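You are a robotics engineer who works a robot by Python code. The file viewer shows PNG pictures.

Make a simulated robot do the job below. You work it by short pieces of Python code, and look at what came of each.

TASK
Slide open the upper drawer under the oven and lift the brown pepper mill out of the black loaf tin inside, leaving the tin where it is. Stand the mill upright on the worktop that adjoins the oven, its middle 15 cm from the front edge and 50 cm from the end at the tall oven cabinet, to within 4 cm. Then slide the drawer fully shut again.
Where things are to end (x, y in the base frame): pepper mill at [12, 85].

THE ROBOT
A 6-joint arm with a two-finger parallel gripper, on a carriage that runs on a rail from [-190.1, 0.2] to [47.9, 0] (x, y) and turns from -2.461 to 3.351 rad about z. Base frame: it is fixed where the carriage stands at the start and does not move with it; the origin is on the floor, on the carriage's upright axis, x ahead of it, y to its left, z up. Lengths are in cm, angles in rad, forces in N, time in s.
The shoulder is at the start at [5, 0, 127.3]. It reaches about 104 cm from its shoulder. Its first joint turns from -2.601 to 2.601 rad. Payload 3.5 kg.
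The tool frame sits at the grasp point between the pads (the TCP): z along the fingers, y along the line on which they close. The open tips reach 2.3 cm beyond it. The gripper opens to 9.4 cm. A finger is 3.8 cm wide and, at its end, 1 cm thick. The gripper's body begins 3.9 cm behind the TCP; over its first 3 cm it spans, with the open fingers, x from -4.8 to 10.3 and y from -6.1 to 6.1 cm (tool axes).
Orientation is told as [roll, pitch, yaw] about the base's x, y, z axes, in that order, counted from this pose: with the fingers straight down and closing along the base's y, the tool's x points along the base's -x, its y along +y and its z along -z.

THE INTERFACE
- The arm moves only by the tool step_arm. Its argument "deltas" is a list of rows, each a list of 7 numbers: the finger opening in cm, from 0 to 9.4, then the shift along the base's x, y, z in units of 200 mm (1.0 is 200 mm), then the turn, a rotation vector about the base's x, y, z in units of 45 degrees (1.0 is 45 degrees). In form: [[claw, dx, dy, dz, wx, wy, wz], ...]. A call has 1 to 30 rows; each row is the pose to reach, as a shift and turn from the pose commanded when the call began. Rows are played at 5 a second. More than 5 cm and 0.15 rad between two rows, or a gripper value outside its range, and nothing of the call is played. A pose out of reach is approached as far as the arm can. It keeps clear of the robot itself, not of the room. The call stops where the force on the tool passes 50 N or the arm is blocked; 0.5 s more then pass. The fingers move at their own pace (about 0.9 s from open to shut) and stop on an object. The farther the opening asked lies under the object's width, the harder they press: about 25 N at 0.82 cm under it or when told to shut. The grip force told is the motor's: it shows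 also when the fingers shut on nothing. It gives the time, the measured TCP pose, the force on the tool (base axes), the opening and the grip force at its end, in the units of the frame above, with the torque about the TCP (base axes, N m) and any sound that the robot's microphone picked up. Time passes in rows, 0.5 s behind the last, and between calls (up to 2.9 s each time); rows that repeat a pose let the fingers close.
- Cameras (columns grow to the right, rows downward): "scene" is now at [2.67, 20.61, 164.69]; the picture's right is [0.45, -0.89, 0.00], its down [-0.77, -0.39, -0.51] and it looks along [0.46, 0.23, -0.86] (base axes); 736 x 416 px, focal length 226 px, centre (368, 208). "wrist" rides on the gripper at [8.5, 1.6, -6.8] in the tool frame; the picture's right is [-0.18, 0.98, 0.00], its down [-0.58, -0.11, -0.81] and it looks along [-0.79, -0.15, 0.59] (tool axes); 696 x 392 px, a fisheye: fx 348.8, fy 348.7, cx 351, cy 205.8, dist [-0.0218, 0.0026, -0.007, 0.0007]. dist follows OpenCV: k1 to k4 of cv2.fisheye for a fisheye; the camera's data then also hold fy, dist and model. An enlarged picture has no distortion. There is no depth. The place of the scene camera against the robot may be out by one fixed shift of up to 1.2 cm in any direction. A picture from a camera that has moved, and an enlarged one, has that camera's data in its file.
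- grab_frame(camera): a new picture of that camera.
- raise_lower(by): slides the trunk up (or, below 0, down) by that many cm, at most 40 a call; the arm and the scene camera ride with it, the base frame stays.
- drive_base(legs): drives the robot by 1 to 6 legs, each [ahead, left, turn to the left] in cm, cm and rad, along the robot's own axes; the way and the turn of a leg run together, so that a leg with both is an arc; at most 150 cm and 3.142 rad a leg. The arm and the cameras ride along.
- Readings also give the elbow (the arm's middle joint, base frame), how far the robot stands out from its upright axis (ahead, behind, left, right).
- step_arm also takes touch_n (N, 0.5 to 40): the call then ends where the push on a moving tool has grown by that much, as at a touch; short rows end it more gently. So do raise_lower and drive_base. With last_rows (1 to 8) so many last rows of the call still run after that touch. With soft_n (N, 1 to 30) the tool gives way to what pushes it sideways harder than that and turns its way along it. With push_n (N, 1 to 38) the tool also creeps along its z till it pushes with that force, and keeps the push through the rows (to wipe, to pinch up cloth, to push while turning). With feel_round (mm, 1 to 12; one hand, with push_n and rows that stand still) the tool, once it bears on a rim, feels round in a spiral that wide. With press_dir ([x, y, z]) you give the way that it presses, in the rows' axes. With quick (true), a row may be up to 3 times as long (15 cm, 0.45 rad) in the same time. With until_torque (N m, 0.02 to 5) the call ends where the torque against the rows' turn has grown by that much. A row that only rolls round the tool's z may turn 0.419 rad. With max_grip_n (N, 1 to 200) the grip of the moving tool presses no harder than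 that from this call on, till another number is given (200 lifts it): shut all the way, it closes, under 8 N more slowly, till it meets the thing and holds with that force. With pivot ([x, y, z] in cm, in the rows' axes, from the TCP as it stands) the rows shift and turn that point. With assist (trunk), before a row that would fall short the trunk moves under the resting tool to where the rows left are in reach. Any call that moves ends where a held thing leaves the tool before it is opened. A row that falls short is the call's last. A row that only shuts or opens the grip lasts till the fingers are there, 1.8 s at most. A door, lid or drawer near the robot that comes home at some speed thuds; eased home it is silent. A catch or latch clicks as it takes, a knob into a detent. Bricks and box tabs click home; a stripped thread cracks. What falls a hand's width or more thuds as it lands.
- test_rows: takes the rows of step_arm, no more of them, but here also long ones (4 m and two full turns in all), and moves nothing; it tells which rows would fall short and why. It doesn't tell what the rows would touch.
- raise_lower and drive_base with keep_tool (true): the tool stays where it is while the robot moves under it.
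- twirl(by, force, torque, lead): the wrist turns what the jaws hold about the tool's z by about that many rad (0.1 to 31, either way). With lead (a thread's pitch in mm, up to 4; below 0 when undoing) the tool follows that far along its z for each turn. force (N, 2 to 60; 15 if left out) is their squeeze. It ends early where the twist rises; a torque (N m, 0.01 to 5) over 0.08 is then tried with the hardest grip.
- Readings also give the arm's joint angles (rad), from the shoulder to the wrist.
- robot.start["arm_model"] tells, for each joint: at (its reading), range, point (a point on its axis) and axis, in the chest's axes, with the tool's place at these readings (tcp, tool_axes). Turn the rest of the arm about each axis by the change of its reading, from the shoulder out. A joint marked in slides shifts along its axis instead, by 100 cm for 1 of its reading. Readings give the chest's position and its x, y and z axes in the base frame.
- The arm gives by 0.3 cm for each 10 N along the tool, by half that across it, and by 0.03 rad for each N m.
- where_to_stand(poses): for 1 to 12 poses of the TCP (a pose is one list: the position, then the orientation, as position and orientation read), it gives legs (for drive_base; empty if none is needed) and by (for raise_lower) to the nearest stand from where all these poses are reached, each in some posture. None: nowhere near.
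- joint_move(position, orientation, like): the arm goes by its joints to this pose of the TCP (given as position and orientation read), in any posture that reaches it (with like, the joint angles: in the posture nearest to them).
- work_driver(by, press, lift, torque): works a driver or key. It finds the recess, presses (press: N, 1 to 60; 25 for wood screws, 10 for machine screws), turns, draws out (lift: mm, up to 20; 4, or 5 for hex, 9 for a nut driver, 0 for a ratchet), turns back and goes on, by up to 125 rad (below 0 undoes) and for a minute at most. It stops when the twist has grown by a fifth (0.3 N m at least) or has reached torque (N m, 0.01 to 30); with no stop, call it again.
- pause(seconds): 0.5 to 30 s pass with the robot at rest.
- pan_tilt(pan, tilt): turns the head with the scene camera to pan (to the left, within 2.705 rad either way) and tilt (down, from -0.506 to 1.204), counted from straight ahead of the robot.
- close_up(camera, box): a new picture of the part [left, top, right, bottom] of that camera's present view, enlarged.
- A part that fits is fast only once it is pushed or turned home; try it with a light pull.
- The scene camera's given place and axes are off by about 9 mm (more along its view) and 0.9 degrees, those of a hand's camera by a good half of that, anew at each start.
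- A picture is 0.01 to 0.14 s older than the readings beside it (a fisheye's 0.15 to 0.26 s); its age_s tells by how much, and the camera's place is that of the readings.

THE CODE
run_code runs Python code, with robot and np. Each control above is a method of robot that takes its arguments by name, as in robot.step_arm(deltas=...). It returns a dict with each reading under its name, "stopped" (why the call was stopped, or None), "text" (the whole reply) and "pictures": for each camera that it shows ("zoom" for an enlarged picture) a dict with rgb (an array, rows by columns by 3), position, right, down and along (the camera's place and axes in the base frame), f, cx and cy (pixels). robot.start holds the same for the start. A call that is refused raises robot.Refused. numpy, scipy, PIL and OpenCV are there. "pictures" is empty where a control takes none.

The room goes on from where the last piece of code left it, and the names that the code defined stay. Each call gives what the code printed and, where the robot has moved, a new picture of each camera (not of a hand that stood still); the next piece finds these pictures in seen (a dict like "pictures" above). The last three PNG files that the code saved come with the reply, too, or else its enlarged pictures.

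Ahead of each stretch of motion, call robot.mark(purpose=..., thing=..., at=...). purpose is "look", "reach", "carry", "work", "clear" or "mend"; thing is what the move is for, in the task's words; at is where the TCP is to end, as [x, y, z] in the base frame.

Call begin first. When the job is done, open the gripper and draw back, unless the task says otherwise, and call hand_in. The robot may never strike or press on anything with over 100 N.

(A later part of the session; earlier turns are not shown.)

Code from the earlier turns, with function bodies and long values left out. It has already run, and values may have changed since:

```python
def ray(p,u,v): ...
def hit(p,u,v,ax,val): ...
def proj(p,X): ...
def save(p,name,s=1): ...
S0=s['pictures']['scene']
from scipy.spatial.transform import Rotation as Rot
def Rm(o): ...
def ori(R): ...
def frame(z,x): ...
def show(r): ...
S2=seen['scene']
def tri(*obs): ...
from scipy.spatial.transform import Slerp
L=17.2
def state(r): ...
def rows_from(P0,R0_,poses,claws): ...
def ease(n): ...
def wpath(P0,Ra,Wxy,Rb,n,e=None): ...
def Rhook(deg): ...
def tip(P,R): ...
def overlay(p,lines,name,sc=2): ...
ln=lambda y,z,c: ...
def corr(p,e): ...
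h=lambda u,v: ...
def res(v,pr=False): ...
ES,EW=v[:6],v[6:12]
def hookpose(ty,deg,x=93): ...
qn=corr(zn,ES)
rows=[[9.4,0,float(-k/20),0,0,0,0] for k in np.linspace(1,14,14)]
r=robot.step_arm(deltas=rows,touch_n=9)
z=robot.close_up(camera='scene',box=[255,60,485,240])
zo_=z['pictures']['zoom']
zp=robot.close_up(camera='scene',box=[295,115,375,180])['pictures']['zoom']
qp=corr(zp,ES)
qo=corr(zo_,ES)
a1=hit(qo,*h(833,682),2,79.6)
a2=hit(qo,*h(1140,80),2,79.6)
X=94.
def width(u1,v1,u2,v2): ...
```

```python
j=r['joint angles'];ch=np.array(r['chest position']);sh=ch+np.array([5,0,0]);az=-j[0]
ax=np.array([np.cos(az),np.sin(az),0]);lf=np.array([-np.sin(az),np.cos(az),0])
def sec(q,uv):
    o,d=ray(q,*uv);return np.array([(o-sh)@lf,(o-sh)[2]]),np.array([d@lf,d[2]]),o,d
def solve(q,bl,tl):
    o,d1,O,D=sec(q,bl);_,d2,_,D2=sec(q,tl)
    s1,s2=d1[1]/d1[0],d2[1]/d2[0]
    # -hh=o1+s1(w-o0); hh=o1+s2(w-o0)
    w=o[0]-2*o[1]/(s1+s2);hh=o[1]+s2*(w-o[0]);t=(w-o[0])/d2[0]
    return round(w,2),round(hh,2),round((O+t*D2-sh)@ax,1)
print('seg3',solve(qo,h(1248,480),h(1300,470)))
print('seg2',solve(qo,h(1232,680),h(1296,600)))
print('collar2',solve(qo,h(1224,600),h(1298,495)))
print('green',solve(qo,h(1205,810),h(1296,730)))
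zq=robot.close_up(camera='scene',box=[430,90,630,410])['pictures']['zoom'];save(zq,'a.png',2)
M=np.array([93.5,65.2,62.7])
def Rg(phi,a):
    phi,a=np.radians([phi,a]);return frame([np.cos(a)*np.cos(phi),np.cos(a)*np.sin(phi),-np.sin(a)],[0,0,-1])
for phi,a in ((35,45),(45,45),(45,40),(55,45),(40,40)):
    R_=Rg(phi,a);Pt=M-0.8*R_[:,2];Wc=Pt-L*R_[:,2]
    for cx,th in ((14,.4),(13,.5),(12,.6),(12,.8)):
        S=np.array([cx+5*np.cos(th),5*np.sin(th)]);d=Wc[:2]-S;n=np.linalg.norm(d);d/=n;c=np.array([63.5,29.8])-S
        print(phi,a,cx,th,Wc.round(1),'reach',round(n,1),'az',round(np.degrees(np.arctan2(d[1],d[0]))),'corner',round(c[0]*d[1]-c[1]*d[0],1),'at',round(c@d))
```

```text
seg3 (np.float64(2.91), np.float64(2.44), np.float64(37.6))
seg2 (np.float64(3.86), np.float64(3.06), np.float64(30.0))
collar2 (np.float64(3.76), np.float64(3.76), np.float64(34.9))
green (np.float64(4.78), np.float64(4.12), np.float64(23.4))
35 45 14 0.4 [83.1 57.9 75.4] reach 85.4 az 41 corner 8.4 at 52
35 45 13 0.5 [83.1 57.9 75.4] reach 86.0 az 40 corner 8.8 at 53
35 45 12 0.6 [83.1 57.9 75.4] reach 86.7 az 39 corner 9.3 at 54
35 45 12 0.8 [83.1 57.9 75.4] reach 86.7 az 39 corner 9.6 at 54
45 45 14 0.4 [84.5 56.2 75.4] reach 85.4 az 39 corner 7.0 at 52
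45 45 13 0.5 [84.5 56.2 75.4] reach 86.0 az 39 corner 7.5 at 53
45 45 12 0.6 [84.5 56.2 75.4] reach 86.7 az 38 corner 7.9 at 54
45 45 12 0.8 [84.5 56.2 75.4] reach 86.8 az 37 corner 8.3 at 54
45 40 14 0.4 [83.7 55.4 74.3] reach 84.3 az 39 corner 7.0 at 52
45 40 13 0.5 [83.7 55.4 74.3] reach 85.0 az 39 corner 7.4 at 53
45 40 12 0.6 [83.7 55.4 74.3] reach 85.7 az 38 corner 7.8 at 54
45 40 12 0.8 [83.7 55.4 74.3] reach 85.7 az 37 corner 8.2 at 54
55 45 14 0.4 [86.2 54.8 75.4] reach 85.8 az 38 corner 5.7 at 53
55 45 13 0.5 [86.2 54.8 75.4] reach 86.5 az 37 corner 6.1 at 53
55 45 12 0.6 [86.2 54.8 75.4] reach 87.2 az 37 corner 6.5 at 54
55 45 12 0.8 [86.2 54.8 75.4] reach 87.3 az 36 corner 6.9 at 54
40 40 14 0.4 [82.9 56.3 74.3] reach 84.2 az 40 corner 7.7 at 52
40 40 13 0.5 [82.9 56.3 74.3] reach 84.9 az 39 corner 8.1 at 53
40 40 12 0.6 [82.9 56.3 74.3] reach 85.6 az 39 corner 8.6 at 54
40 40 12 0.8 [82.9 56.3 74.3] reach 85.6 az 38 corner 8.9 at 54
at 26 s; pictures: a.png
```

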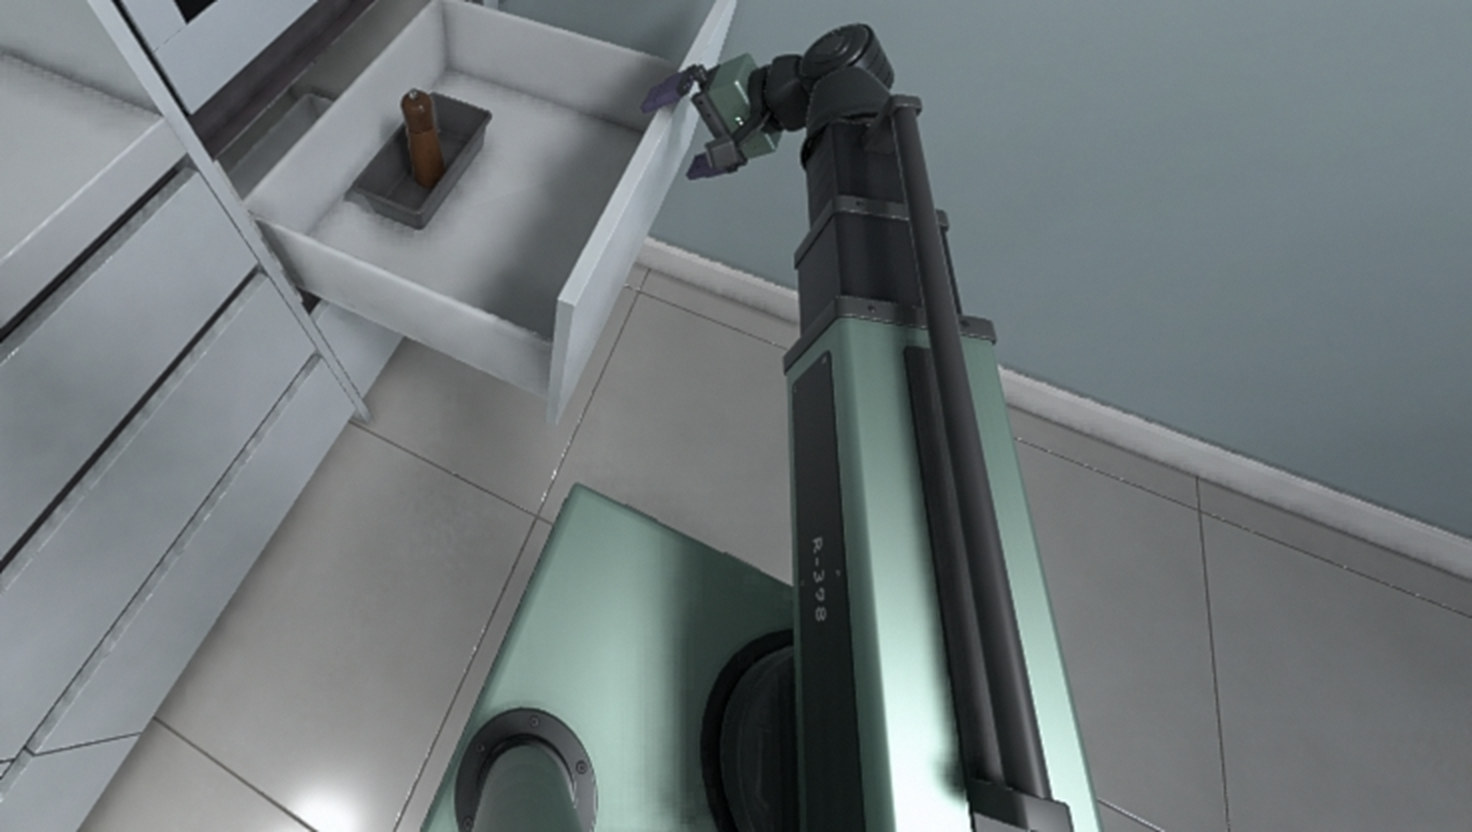

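```python
P,R=state(r);Wc=P-L*R[:,2]
for yaw in (55,62,68,75,82):
    a_=np.radians(yaw);Rt=Rg(yaw,45);Wt=np.array([sh[0]+70*np.cos(a_),sh[1]+70*np.sin(a_),Wc[2]])
    print(yaw,robot.test_rows(deltas=rows_from(P,R,[(Wt+L*Rt[:,2],Rt)],[9.4]))['text'])
q0=corr(S0,ES);q2=corr(S2,ES)
print('lettuce',tri((q0,245,155),(q2,42,135)),[hit(q0,*p,2,90) for p in ((224,160),(266,160),(245,171))])
print('bowl',hit(q0,93,295,2,88),'mitt',hit(q0,140,332,2,87),hit(q0,75,358,2,87),'bottle',hit(q0,40,312,2,87))
print('oven handle',hit(q0,335,47,1,65),hit(q0,385,5,1,65),hit(q0,329,42,1,69.8))
print('edge',hit(q0,150,400,2,86.7),hit(q0,250,260,2,86.7),hit(q0,330,153,2,86.7),hit(q0,232,117,2,86.7))
print(proj(q0,[12,85,87]))
```

```text
55 would fall short: row 1 (row 1: the arm can't take that pose from this posture; short by 38.1 cm and 1.117 rad; another posture of the arm reaches the last pose; with assist the robot looks for a place from which the rows are in reach)
62 would fall short: row 1 (row 1: the arm can't take that pose from this posture; short by 43.7 cm and 1.134 rad; another posture of the arm reaches the last pose; with assist the robot looks for a place from which the rows are in reach)
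68 would fall short: row 1 (row 1: the arm can't take that pose from this posture; short by 48.5 cm and 1.169 rad; another posture of the arm reaches the last pose; with assist the robot looks for a place from which the rows are in reach)
75 would fall short: row 1 (row 1: the arm can't take that pose from this posture; short by 47.6 cm and 1.082 rad; another posture of the arm reaches the last pose; with assist the robot looks for a place from which the rows are in reach)
82 every row is in reach
lettuce (array([40.32, 98.84, 92.61]), [0.06, 0.06]) [array([ 35.5, 108. ,  90. ]), array([43.5, 91.4, 90. ]), array([34.7, 95.4, 90. ])]
bowl [-25.6 106.2  88. ] mitt [-26.2  83.9  87. ] [-38.9  94.8  87. ] bottle [-36.6 117.3  87. ]
oven handle [ 68.3  65.  129.1] [106.5  65.  128.3] [ 72.3  69.8 128. ]
edge [-35.8  67.3  86.7] [ 5.7 69.3 86.7] [61.8 70.4 86.7] [ 61.4 130.1  86.7]
[228.73636497 227.38211495]
at 26 s; pictures: scene, wrist
```

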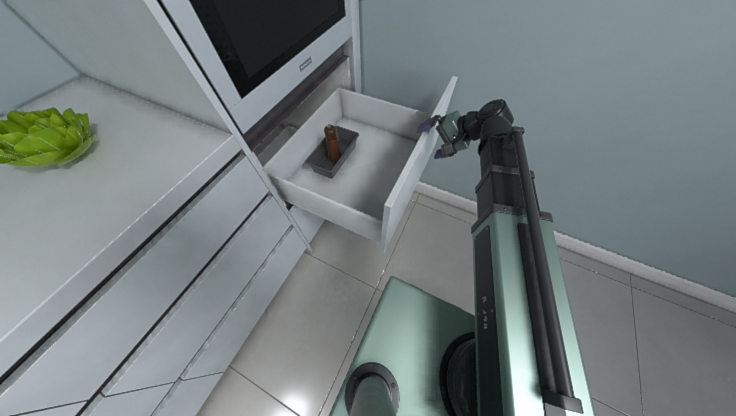

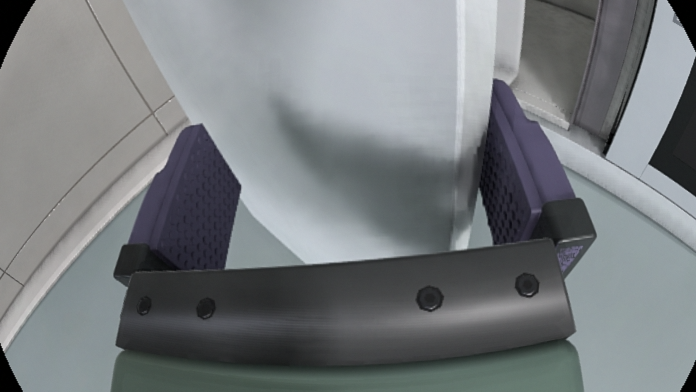

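```python
robot.mark(purpose='clear',thing='upper drawer under the oven',at=[92.9,26.2,88.5])
r=robot.raise_lower(by=12);show(r)
S5=robot.grab_frame(camera='scene')['pictures']['scene']
zr=robot.close_up(camera='scene',box=[300,135,380,200])['pictures']['zoom']
if r['stopped'] is None:
    robot.mark(purpose='reach',thing='brown pepper mill',at=[93.1,64.8,63.2])
    th=0.5;V=np.array([[np.sin(th),-(1-np.cos(th))],[1-np.cos(th),np.sin(th)]])/th
    al=np.linalg.solve(V,[-22.3,0]);print(al)
    r=robot.drive_base(legs=[[float(al[0]),float(al[1]),th]]);show(r)
save(zr,'a.png',2)
```

```text
{'stopped': None, 'position': [92.84, 26.02, 88.46], 'orientation': [0.804, 0.003, 0.001], 'wrist_force': [0.8, -0.4, -0.1], 'moment': [-0.02, 0.0, -0.01], 'opening': 9.42, 'finger_force': 0.0, 'joint angles': [-0.253, 0.0, 0.075, 0.075, 0.787, -1.393, 0.178], 'robot x, y, heading': [35.15, -0.03, 0.001], 'chest position': [34.96, -0.0, 100.39]}
[-21.83346931   5.575     ]
{'stopped': None, 'position': [51.32, 50.69, 88.33], 'orientation': [0.804, 0.001, 0.503], 'wrist_force': [0.2, 0.2, -0.1], 'moment': [0.01, -0.02, 0.0], 'opening': 9.42, 'finger_force': 0.1, 'joint angles': [-0.253, 0.0, 0.075, 0.075, 0.787, -1.393, 0.178], 'robot x, y, heading': [12.69, 0.2, 0.499], 'chest position': [12.73, 0.06, 100.23]}
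at 30 s; pictures: scene, wrist, a.png
```

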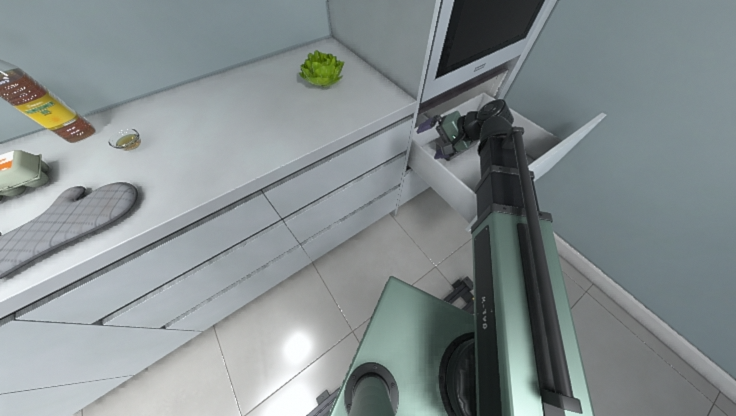

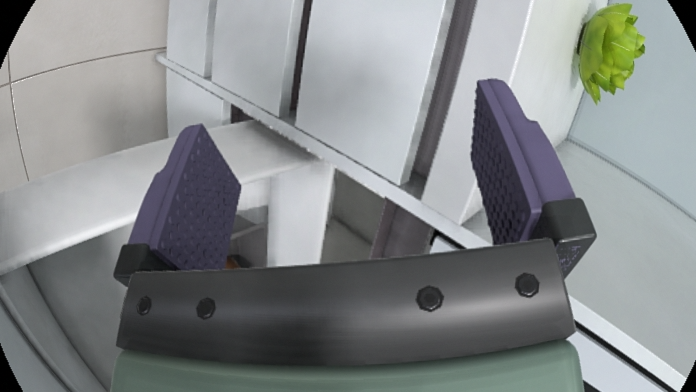

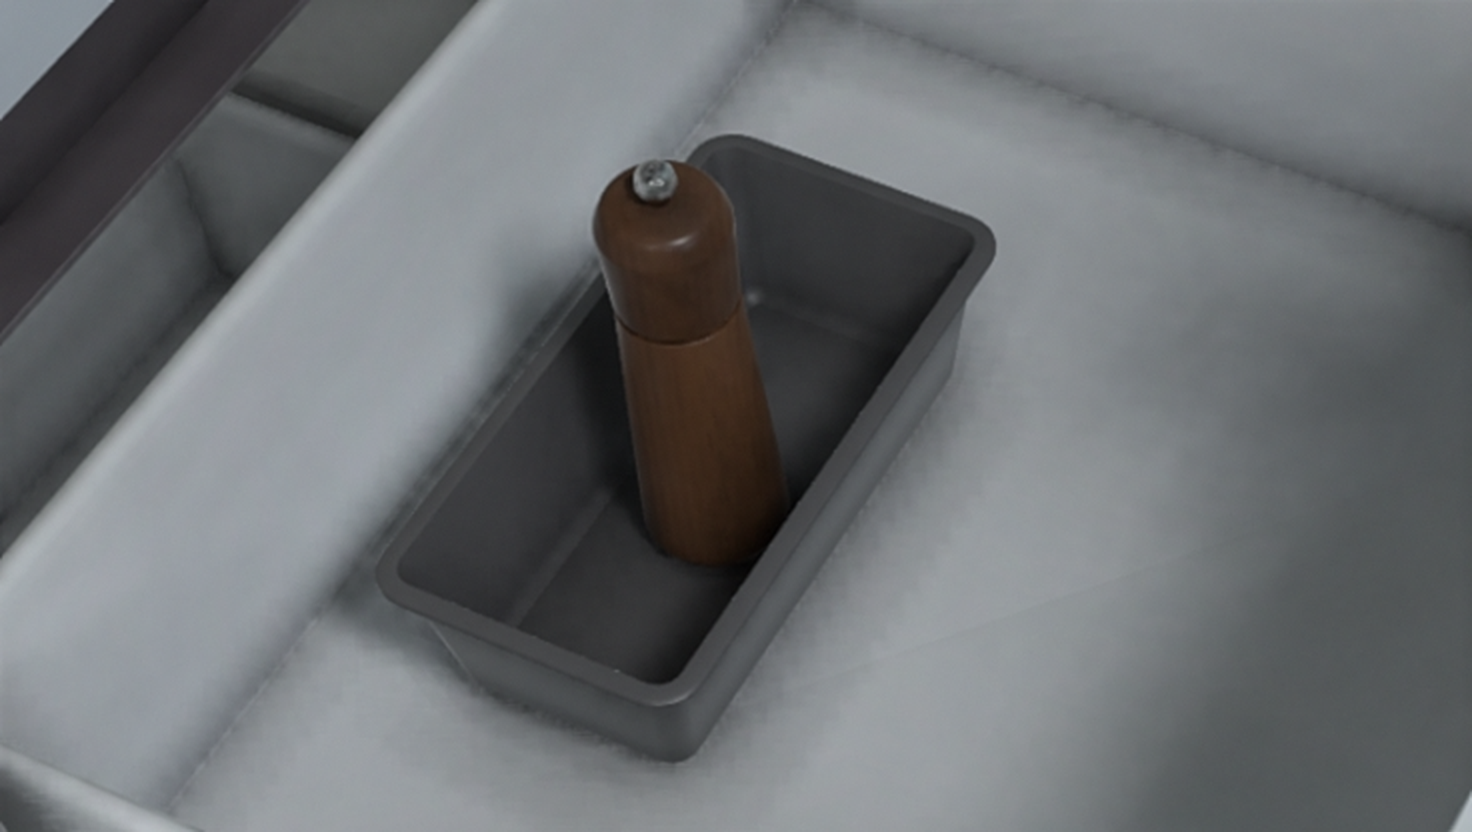

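```python
S6=seen['scene'];W6=seen['wrist']
qr=corr(zr,ES)
print('knob',tri((qp,*h(662,139)),(qr,*h(655,181))),tri((qp,*h(662,139)),(qr,*h(655,181)),(dict(qn,position=qn['position']+np.array([0,-9.3,0])),*h(655,113))))
print('corner',tri((qp,*h(829,20)),(qr,*h(797,2))),'rim',tri((qp,*h(680,735)),(qr,*h(668,706))))
M=np.array([93.5,65.2,62.7]);RG=Rg(40,45);hd=np.array([np.cos(np.radians(40)),np.sin(np.radians(40)),0])
Pg=M-0.8*RG[:,2];Wg=Pg-L*RG[:,2];Wpre=Wg-7*hd
P,R=state(r)
print(np.linalg.norm(Rot.from_matrix(RG@R.T).as_rotvec()))
ps=wpath(P,R,Wpre[:2],RG,16)
pts=np.array([[sx*1.9,sy*5.7,2.3] for sx in(-1,1) for sy in(-1,1)]+[[x,y,z] for x in(-4.8,4.8) for y in(-6.1,6.1) for z in(-3.9,-6.9)]+[[10.3,y,z] for y in(-.5,3.7) for z in(-4.8,-8.8)])
for p,R_ in ps:
    X=p+pts@R_.T;print(p.round(1),'maxy',X[:,1].max().round(1),'minz',X[:,2].min().round(1))
rows=rows_from(P,R,ps,[9.4]*len(ps))
t=robot.test_rows(deltas=rows)['text'];print(t)
if t.startswith('every row') and max((p+pts@R_.T)[:,1].max() for p,R_ in ps)<67.5:
    r=robot.step_arm(deltas=rows);show(r)
```

```text
knob (array([93.28, 65.01, 67.6 ]), [0.0, 0.0]) (array([93.28, 65.  , 67.61]), [0.0, 0.0, 0.01])
corner (array([119.1 ,  76.  ,  50.24]), [0.04, 0.04]) rim (array([81.35, 59.21, 56.43]), [0.03, 0.03])
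1.068790005869063
[52.6 51.1 88. ] maxy 57.0 minz 82.3
[54.3 51.6 87.7] maxy 57.5 minz 82.0
[56.3 52.2 87.3] maxy 58.1 minz 81.7
[58.6 52.9 86.9] maxy 58.8 minz 81.4
[61.1 53.6 86.6] maxy 59.6 minz 81.1
[63.8 54.3 86.3] maxy 60.3 minz 81.0
[66.6 55.  86.2] maxy 61.1 minz 81.0
[69.5 55.8 86.1] maxy 61.9 minz 81.1
[72.4 56.5 86.1] maxy 62.7 minz 81.4
[75.3 57.2 86.3] maxy 63.4 minz 81.8
[78.  57.9 86.5] maxy 64.1 minz 82.3
[80.5 58.5 86.8] maxy 64.8 minz 82.9
[82.8 59.1 87.1] maxy 65.3 minz 83.5
[84.8 59.6 87.5] maxy 65.9 minz 84.1
[86.4 60.  87.8] maxy 66.3 minz 84.2
[87.7 60.3 88.1] maxy 66.6 minz 84.2
every row is in reach
{'stopped': None, 'position': [87.48, 60.46, 88.2], 'orientation': [0.003, -0.781, 0.696], 'wrist_force': [-0.1, 0.5, -0.5], 'moment': [0.01, 0.01, 0.02], 'opening': 9.42, 'finger_force': 0.0, 'joint angles': [-0.188, 0.0, 0.195, 0.195, 0.01, -0.789, -0.012], 'robot x, y, heading': [12.64, 0.21, 0.499], 'chest position': [12.74, -0.02, 100.42]}
["joints allow a turn about the tool's z of: [2.967, -2.967]"]
at 33 s; pictures: scene, wrist
```

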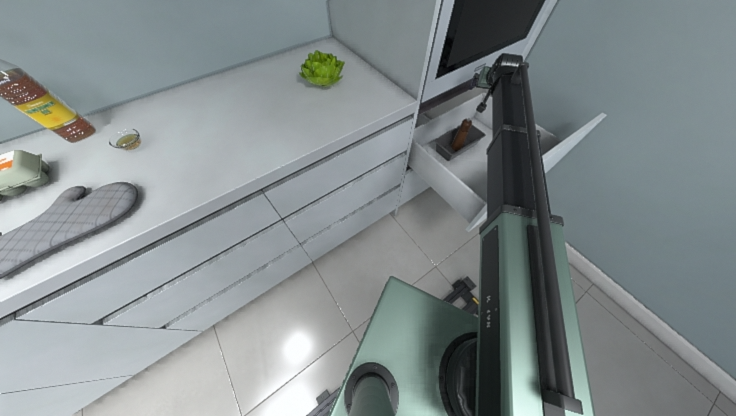

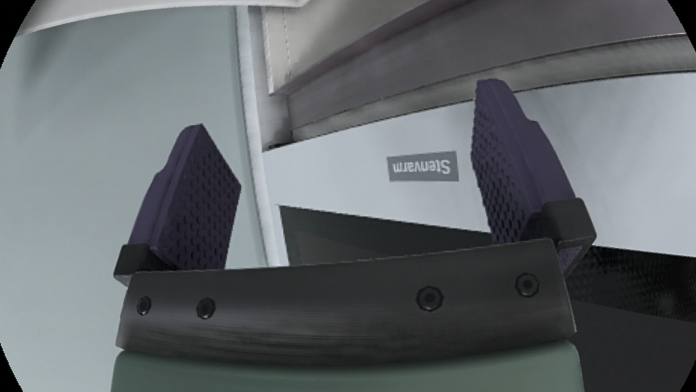

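```python
S7=seen['scene']
zs=robot.close_up(camera='scene',box=[420,100,510,170])['pictures']['zoom'];qs=corr(zs,ES)
overlay(qs,[([93.3,65,67.6],[93.3,65,49.8],'lime')],'a.png')
zt_=robot.close_up(camera='scene',box=[400,90,630,250])['pictures']['zoom'];qt=corr(zt_,ES)
overlay(qt,[([63.6,28,79.6],[123.1,28,79.6],'red'),([63.6,28,79.6],[63.6,28,46.7],'red'),([65.5,30,65],[65.5,70,65],'yellow')],'b.png')
```

```text
at 33 s; pictures: a.png, b.png
```

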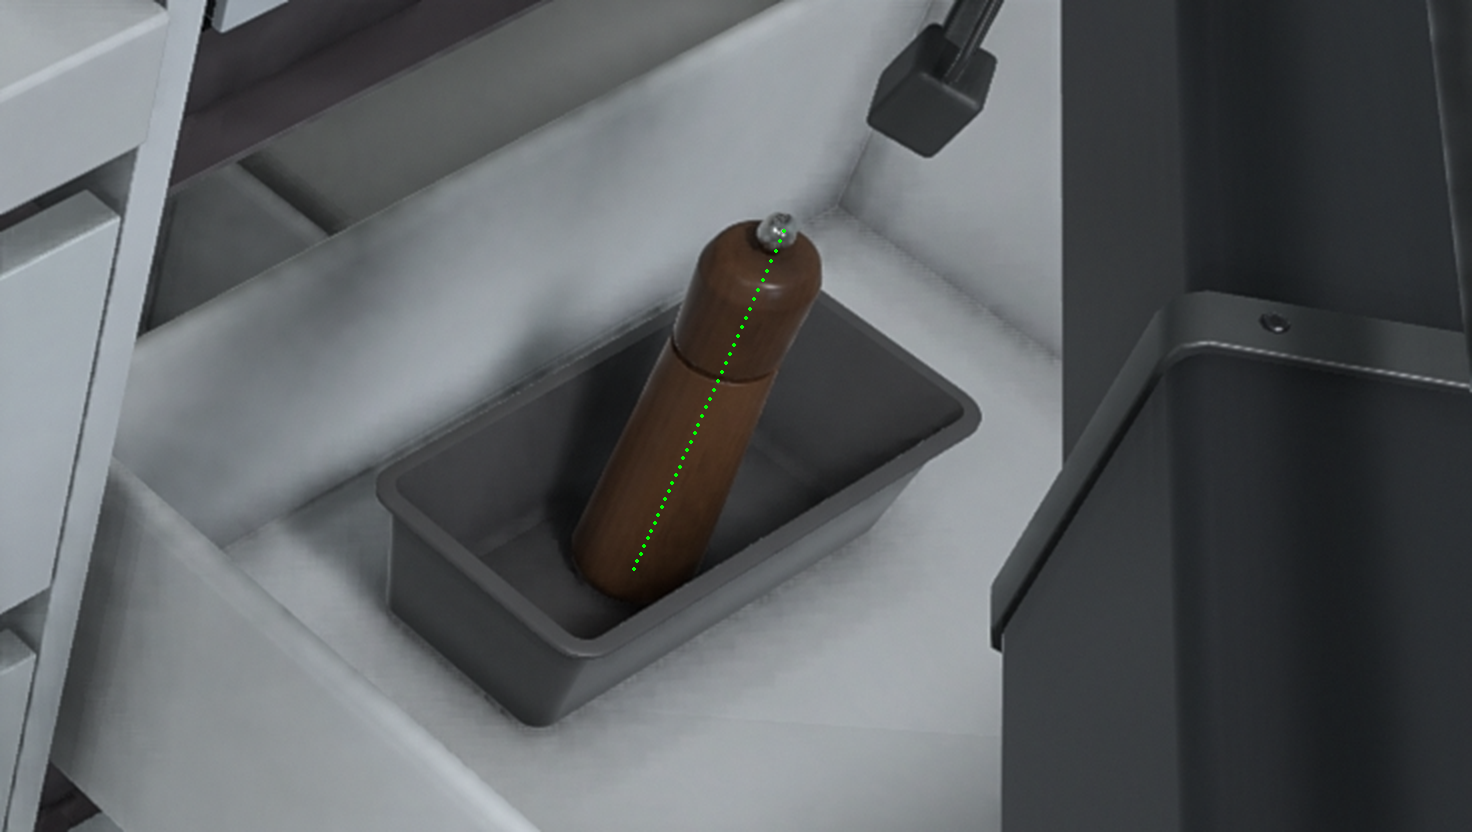

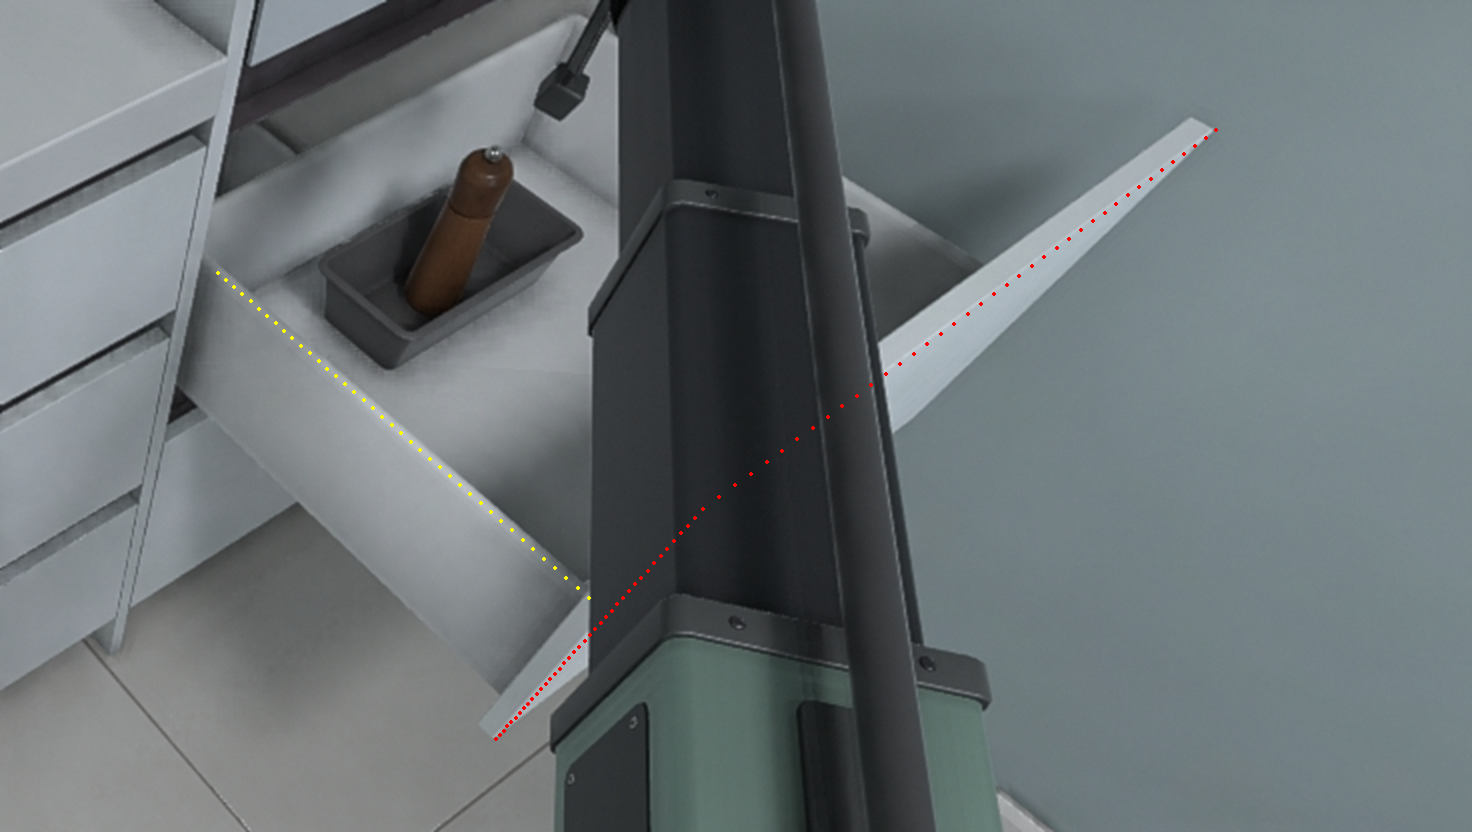

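```python
K,_=tri((qp,*h(662,139)),(qr,*h(655,181)),(qs,*h(777,231)));print(K,_)
r=robot.raise_lower(by=-24.7);show(r)
W8=robot.grab_frame(camera='wrist')['pictures']['wrist']
overlay(corr(W8,EW),[([K[0],K[1],67.6],[K[0],K[1],57.6],'lime')],'a.png')
zu=robot.close_up(camera='scene',box=[430,50,560,150])['pictures']['zoom'];save(zu,'b.png',2)
```

```text
[93.79 65.44 67.03] [0.04, 0.06, 0.05]
{'stopped': None, 'position': [87.46, 60.43, 63.52], 'orientation': [0.001, -0.784, 0.694], 'wrist_force': [-0.1, -0.1, -0.9], 'moment': [0.0, -0.02, -0.02], 'opening': 9.42, 'finger_force': 0.0, 'joint angles': [-0.187, 0.0, 0.195, 0.195, 0.01, -0.789, -0.012], 'robot x, y, heading': [12.64, 0.21, 0.499], 'chest position': [12.66, -0.0, 75.74]}
at 36 s; pictures: scene, wrist, a.png, b.png
```

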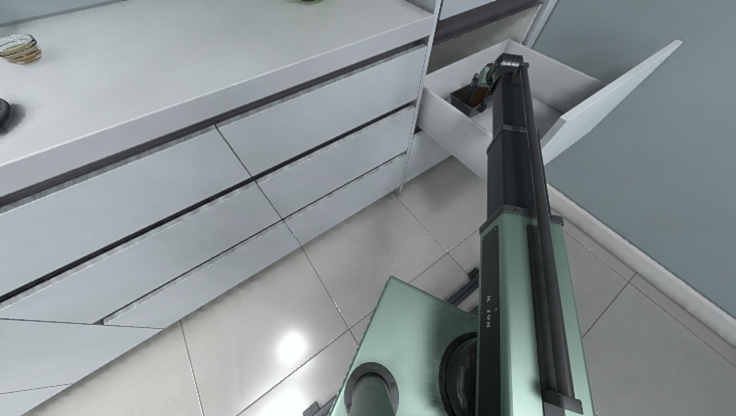

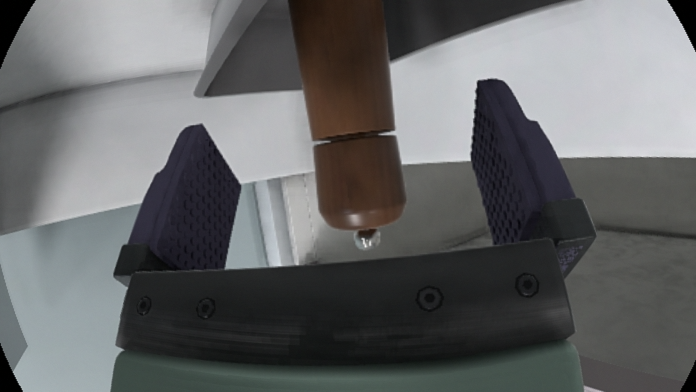

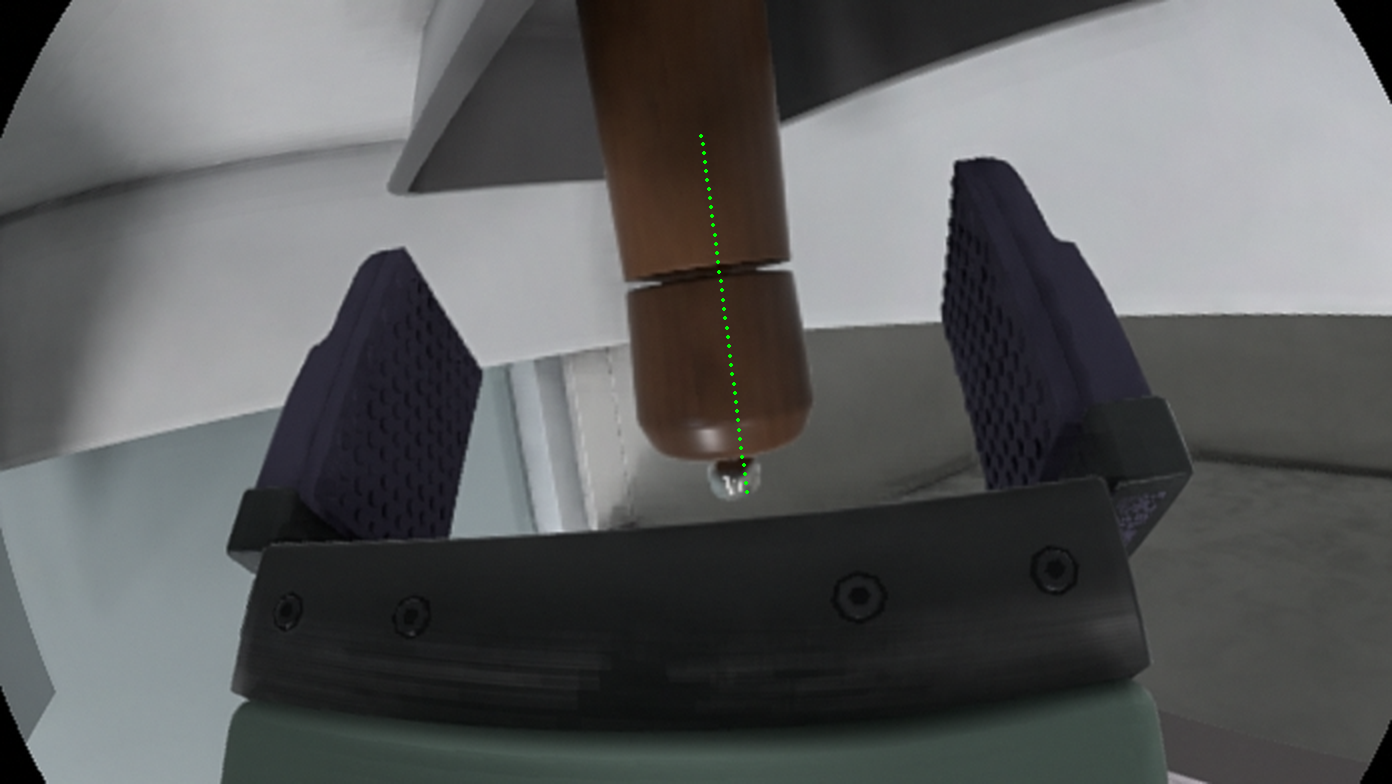

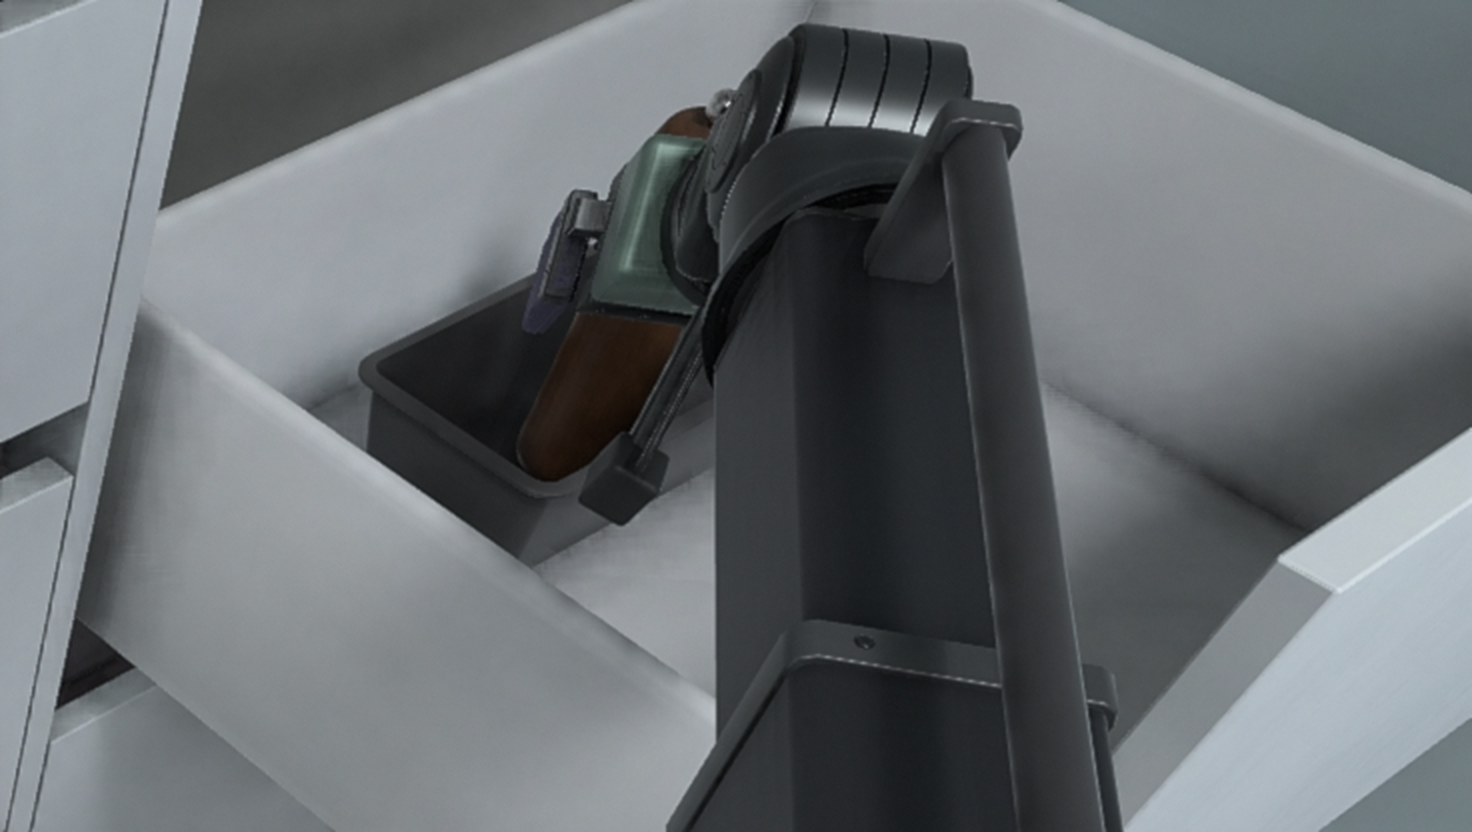

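```python
w8=corr(W8,EW);qu=corr(zu,ES)
K,e_=tri((qp,*h(662,139)),(qr,*h(655,181)),(qs,*h(777,231)),(qu,*h(721,102)),(w8,*h(735,477)),(w8,*h(735,477)));print(K,e_)
P,R=state(r)
Mx=np.array([K[0],K[1],0])
Pg=Mx-0.8*RG[:,2];Pg[2]=P[2]
print('target',Pg,'knob in tool',RG.T@(K-Pg))
ps=[(P+(Pg-P)*t,RG) for t in ease(7)]
cl=[9.4,9.4,9.2,8.8,8.4,8.0,7.6]
rows=rows_from(P,R,ps,cl)
t=robot.test_rows(deltas=rows)['text'];print(t)
if t.startswith('every row') and np.linalg.norm(K-[93.6,65.2,67.2])<0.8:
    robot.mark(purpose='reach',thing='brown pepper mill',at=[float(x) for x in Pg.round(1)])
    last=rows[-1]
    rows=rows+[[0.0]+last[1:]]*6
    r=robot.step_arm(deltas=rows,max_grip_n=25);show(r)
```

```text
[93.76 65.36 67.16] [0.03, 0.1, 0.11, 0.34, 0.21, 0.21]
target [93.32665982 64.99638442 63.52      ] knob in tool [-2.97386868e+00  4.50910527e-15 -2.17386868e+00]
every row is in reach
{'stopped': None, 'position': [93.58, 65.03, 63.44], 'orientation': [-0.001, -0.785, 0.697], 'wrist_force': [0.5, 1.3, 0.0], 'moment': [0.06, -0.01, 0.01], 'opening': 4.74, 'finger_force': 24.6, 'joint angles': [-0.185, 0.0, 0.232, 0.232, 0.009, -0.785, -0.016], 'robot x, y, heading': [12.64, 0.21, 0.501], 'chest position': [12.65, -0.01, 75.79]}
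['mean force: [0.14, -0.08, -0.02]', "joints allow a turn about the tool's z of: [2.967, -2.967]"]
at 40 s; pictures: scene, wrist
```

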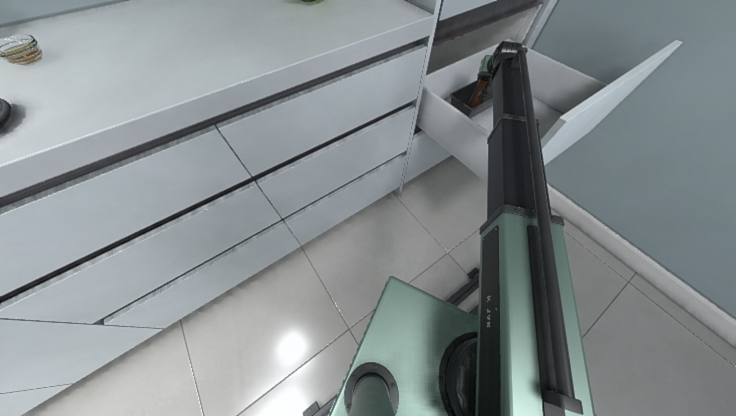

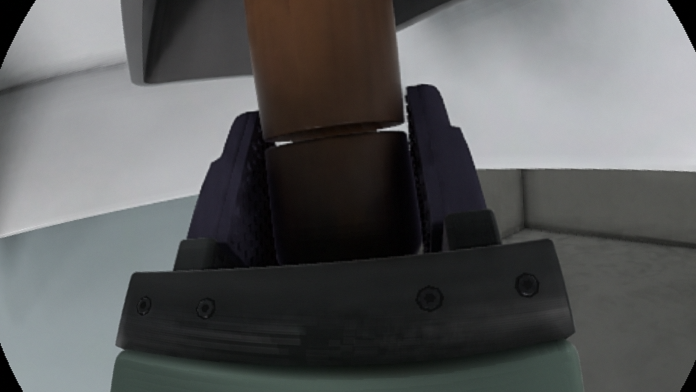

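```python
Pgrasp,Rgrasp=state(r)
robot.mark(purpose='carry',thing='brown pepper mill',at=[12,84.4,100.6])
r=robot.raise_lower(by=10);show(r)
zv=robot.close_up(camera='scene',box=[420,55,550,155])['pictures']['zoom'];save(zv,'b.png',2)
```

```text
{'stopped': None, 'position': [93.49, 64.98, 73.63], 'orientation': [-0.006, -0.786, 0.701], 'wrist_force': [-0.2, 0.1, -1.7], 'moment': [0.04, -0.02, -0.03], 'opening': 4.74, 'finger_force': 24.8, 'joint angles': [-0.185, 0.0, 0.232, 0.232, 0.009, -0.785, -0.016], 'robot x, y, heading': [12.64, 0.21, 0.499], 'chest position': [12.73, 0.11, 85.77]}
at 42 s; pictures: scene, wrist, b.png
```

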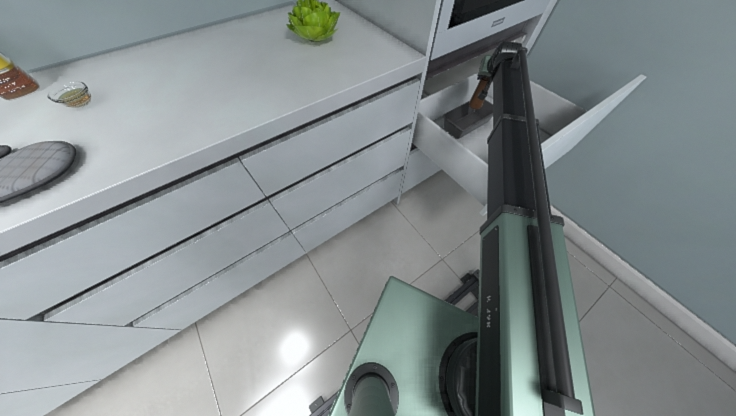

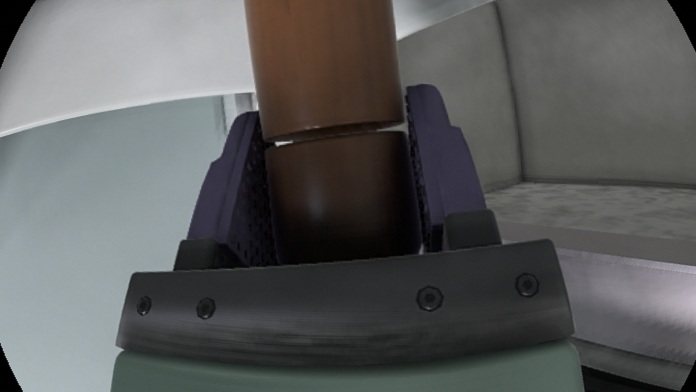

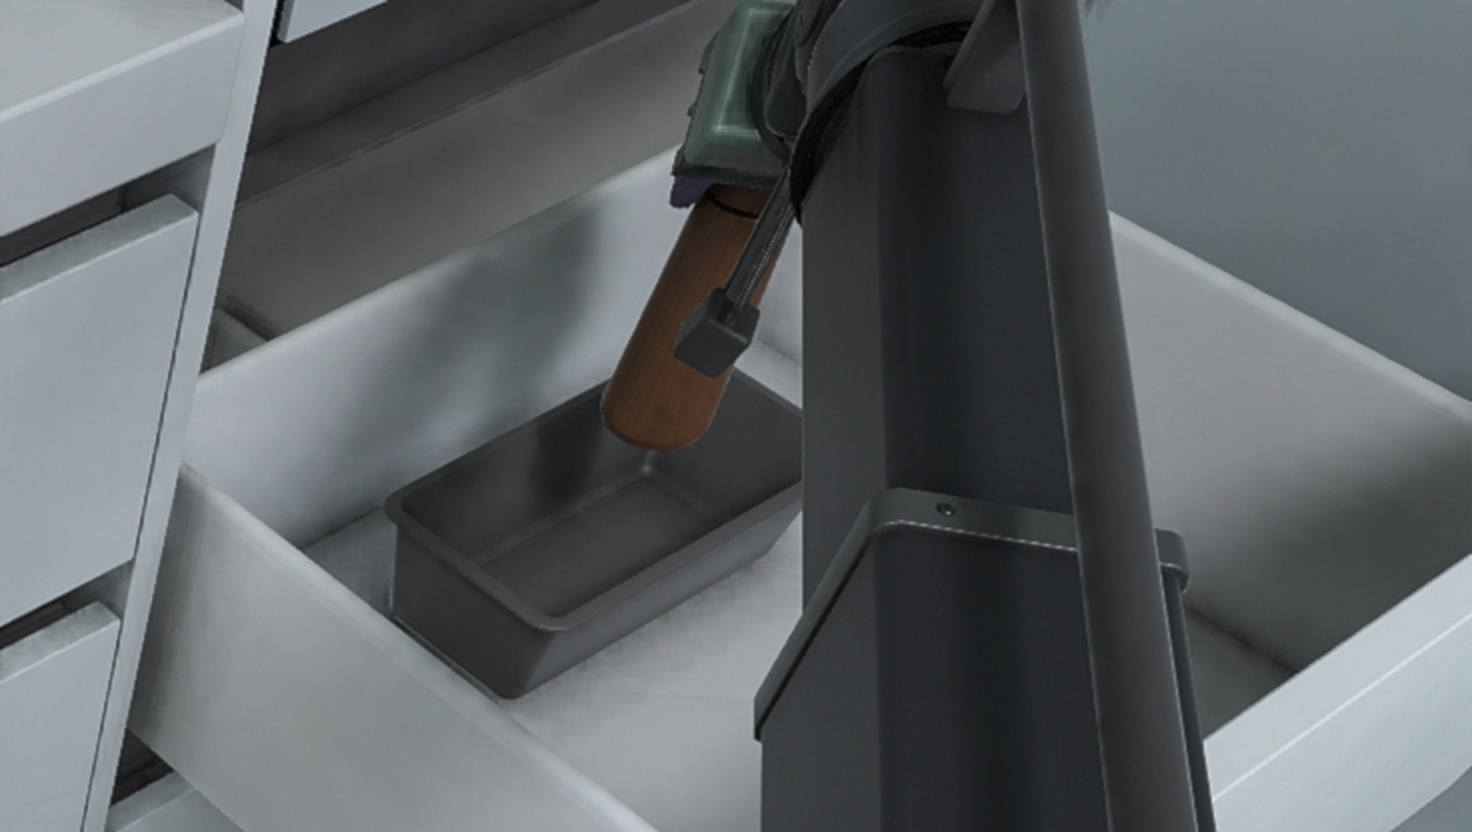

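```python
d=-10*hd
rows=[[0.0,float(d[0]*k/20),float(d[1]*k/20),0,0,0,0] for k in ease(6)]
r=robot.step_arm(deltas=rows);show(r)
if r['stopped'] is None and r['opening']>4.3:
    r=robot.raise_lower(by=31);show(r)
S9=robot.grab_frame(camera='scene')['pictures']['scene'];q9=corr(S9,ES)
overlay(q9,[([-30,69.9,86.7],[61.6,69.9,86.7],'red'),([61.6,69.9,86.7],[61.6,130,86.7],'red'),([12,85,86.7],[12,85,104],'lime')],'a.png')
```

```text
{'stopped': None, 'position': [85.8, 58.56, 73.51], 'orientation': [-0.006, -0.786, 0.701], 'wrist_force': [0.1, -0.5, -1.7], 'moment': [0.0, -0.03, 0.0], 'opening': 4.74, 'finger_force': 25.5, 'joint angles': [-0.183, 0.0, 0.183, 0.183, 0.009, -0.785, -0.017], 'robot x, y, heading': [12.64, 0.21, 0.499], 'chest position': [12.73, 0.12, 85.77]}
["joints allow a turn about the tool's z of: [2.967, -2.967]"]
{'stopped': None, 'position': [85.75, 58.61, 104.62], 'orientation': [-0.006, -0.786, 0.701], 'wrist_force': [0.2, 0.5, -2.1], 'moment': [-0.01, -0.02, -0.03], 'opening': 4.74, 'finger_force': 25.2, 'joint angles': [-0.183, 0.0, 0.183, 0.183, 0.009, -0.784, -0.017], 'robot x, y, heading': [12.64, 0.21, 0.499], 'chest position': [12.72, 0.06, 116.72]}
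at 48 s; pictures: scene, wrist, a.png
```

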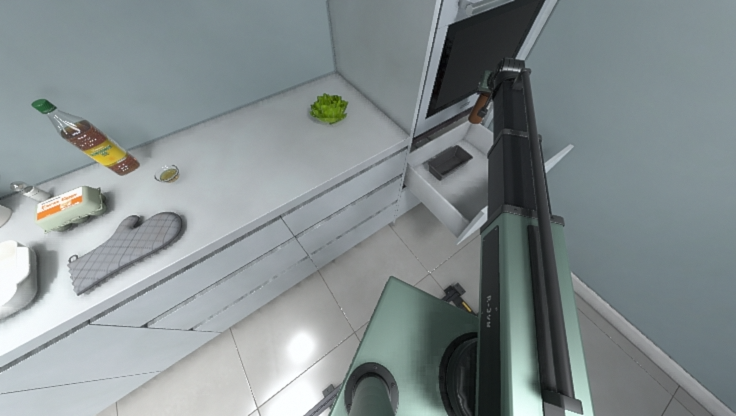

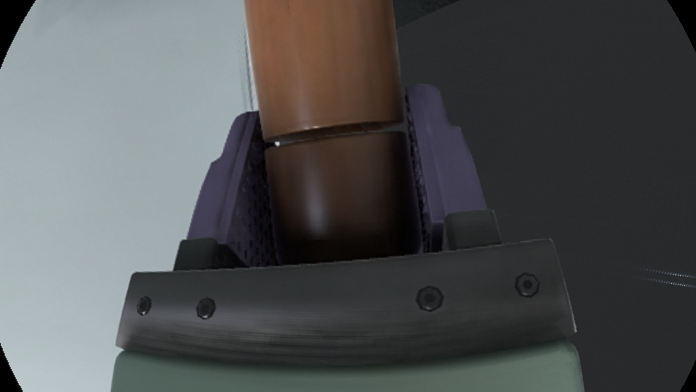

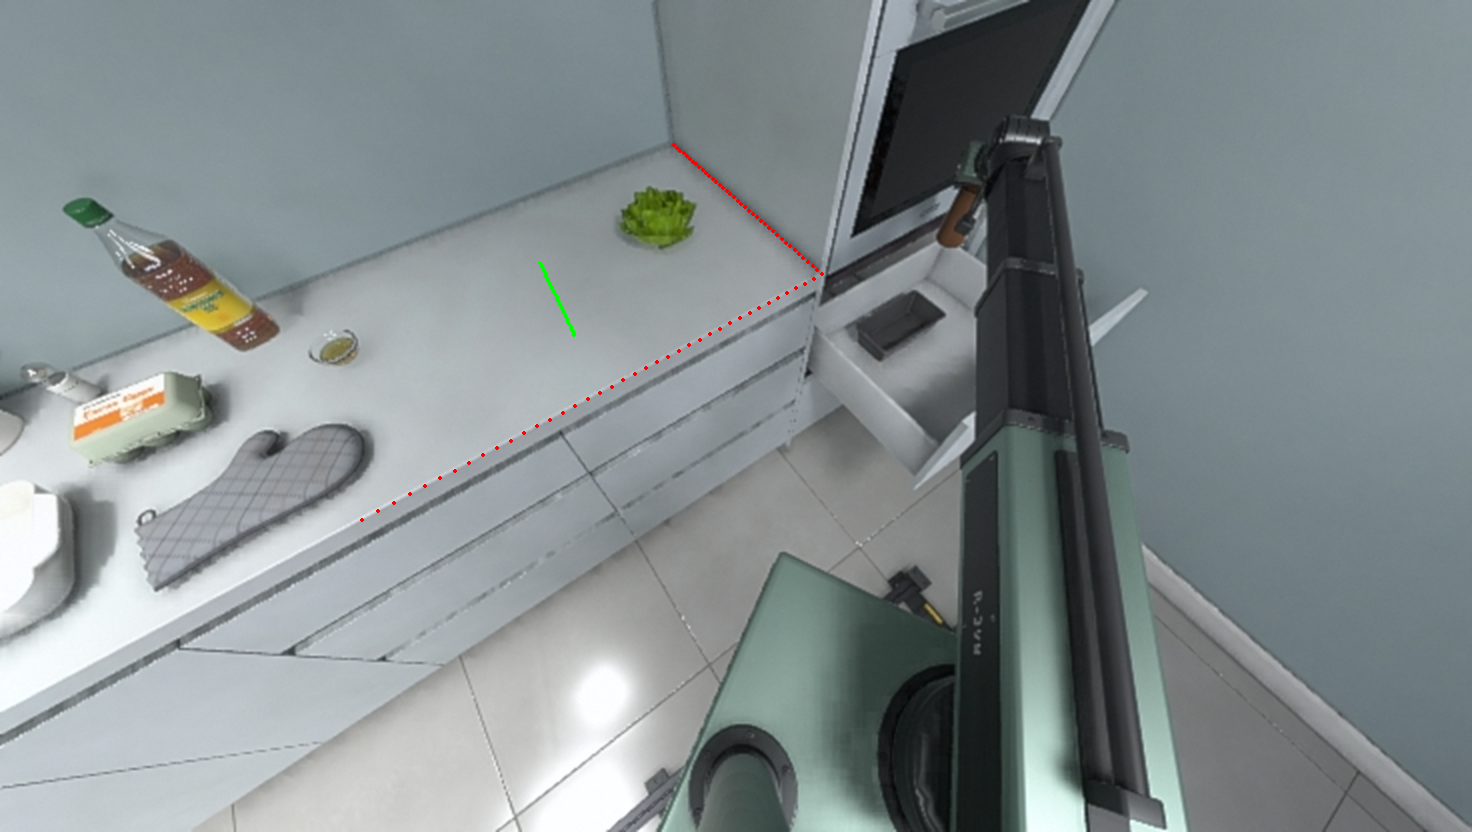

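```python
P,R=state(r)
RP=Rg(93.5,45);hp=np.array([np.cos(np.radians(93.5)),np.sin(np.radians(93.5)),0])
Pp=np.array([11.8,85,P[2]])-0.5*hp
B=[P,np.array([52,53,P[2]]),np.array([22,62,P[2]]),Pp]
sl=Slerp([0,1],Rot.from_matrix([R,RP]))
n=28;t=np.arange(1,n+1)/n;e=0.25*t+0.75*(3*t**2-2*t**3)
ps=[]
for k in e:
    k=min(k,1.);p=(1-k)**3*B[0]+3*k*(1-k)**2*B[1]+3*k*k*(1-k)*B[2]+k**3*B[3]
    ps.append((p,sl(k).as_matrix()))
st=np.linalg.norm(np.diff([P]+[p for p,_ in ps],axis=0),axis=1);print(st.round(1))
worst=max((lambda X:X[X[:,0]>56][:,1].max() if (X[:,0]>56).any() else 0)(p+pts@R_.T) for p,R_ in ps);print('max y by cabinet',worst)
rows=rows_from(P,R,ps,[0.0]*n)
t=robot.test_rows(deltas=rows)['text'];print(t)
if t.startswith('every row') and worst<66 and st.max()<5:
    r=robot.step_arm(deltas=rows);show(r)
    zw=robot.close_up(camera='scene',box=[210,70,370,200])['pictures']['zoom']
    overlay(corr(zw,ES),[([11.8,85,86.7],[11.8,85,104],'lime')],'a.png')
```

```text
[1.2 1.7 2.2 2.7 3.  3.4 3.6 3.8 4.  4.1 4.2 4.2 4.1 4.1 4.  3.9 3.7 3.5
 3.4 3.2 3.  2.7 2.5 2.2 1.9 1.6 1.3 0.9]
max y by cabinet 64.67960692158152
every row is in reach
{'stopped': None, 'position': [11.84, 84.34, 104.57], 'orientation': [0.008, -0.784, 1.63], 'wrist_force': [0.3, 0.1, -1.5], 'moment': [0.02, -0.02, 0.03], 'opening': 4.73, 'finger_force': 24.7, 'joint angles': [-1.133, 0.0, 0.15, 0.15, 0.007, -0.785, -0.002], 'robot x, y, heading': [12.64, 0.21, 0.499], 'chest position': [12.7, 0.05, 116.73]}
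["joints allow a turn about the tool's z of: [2.967, -2.967]"]
at 54 s; pictures: scene, wrist, a.png
```

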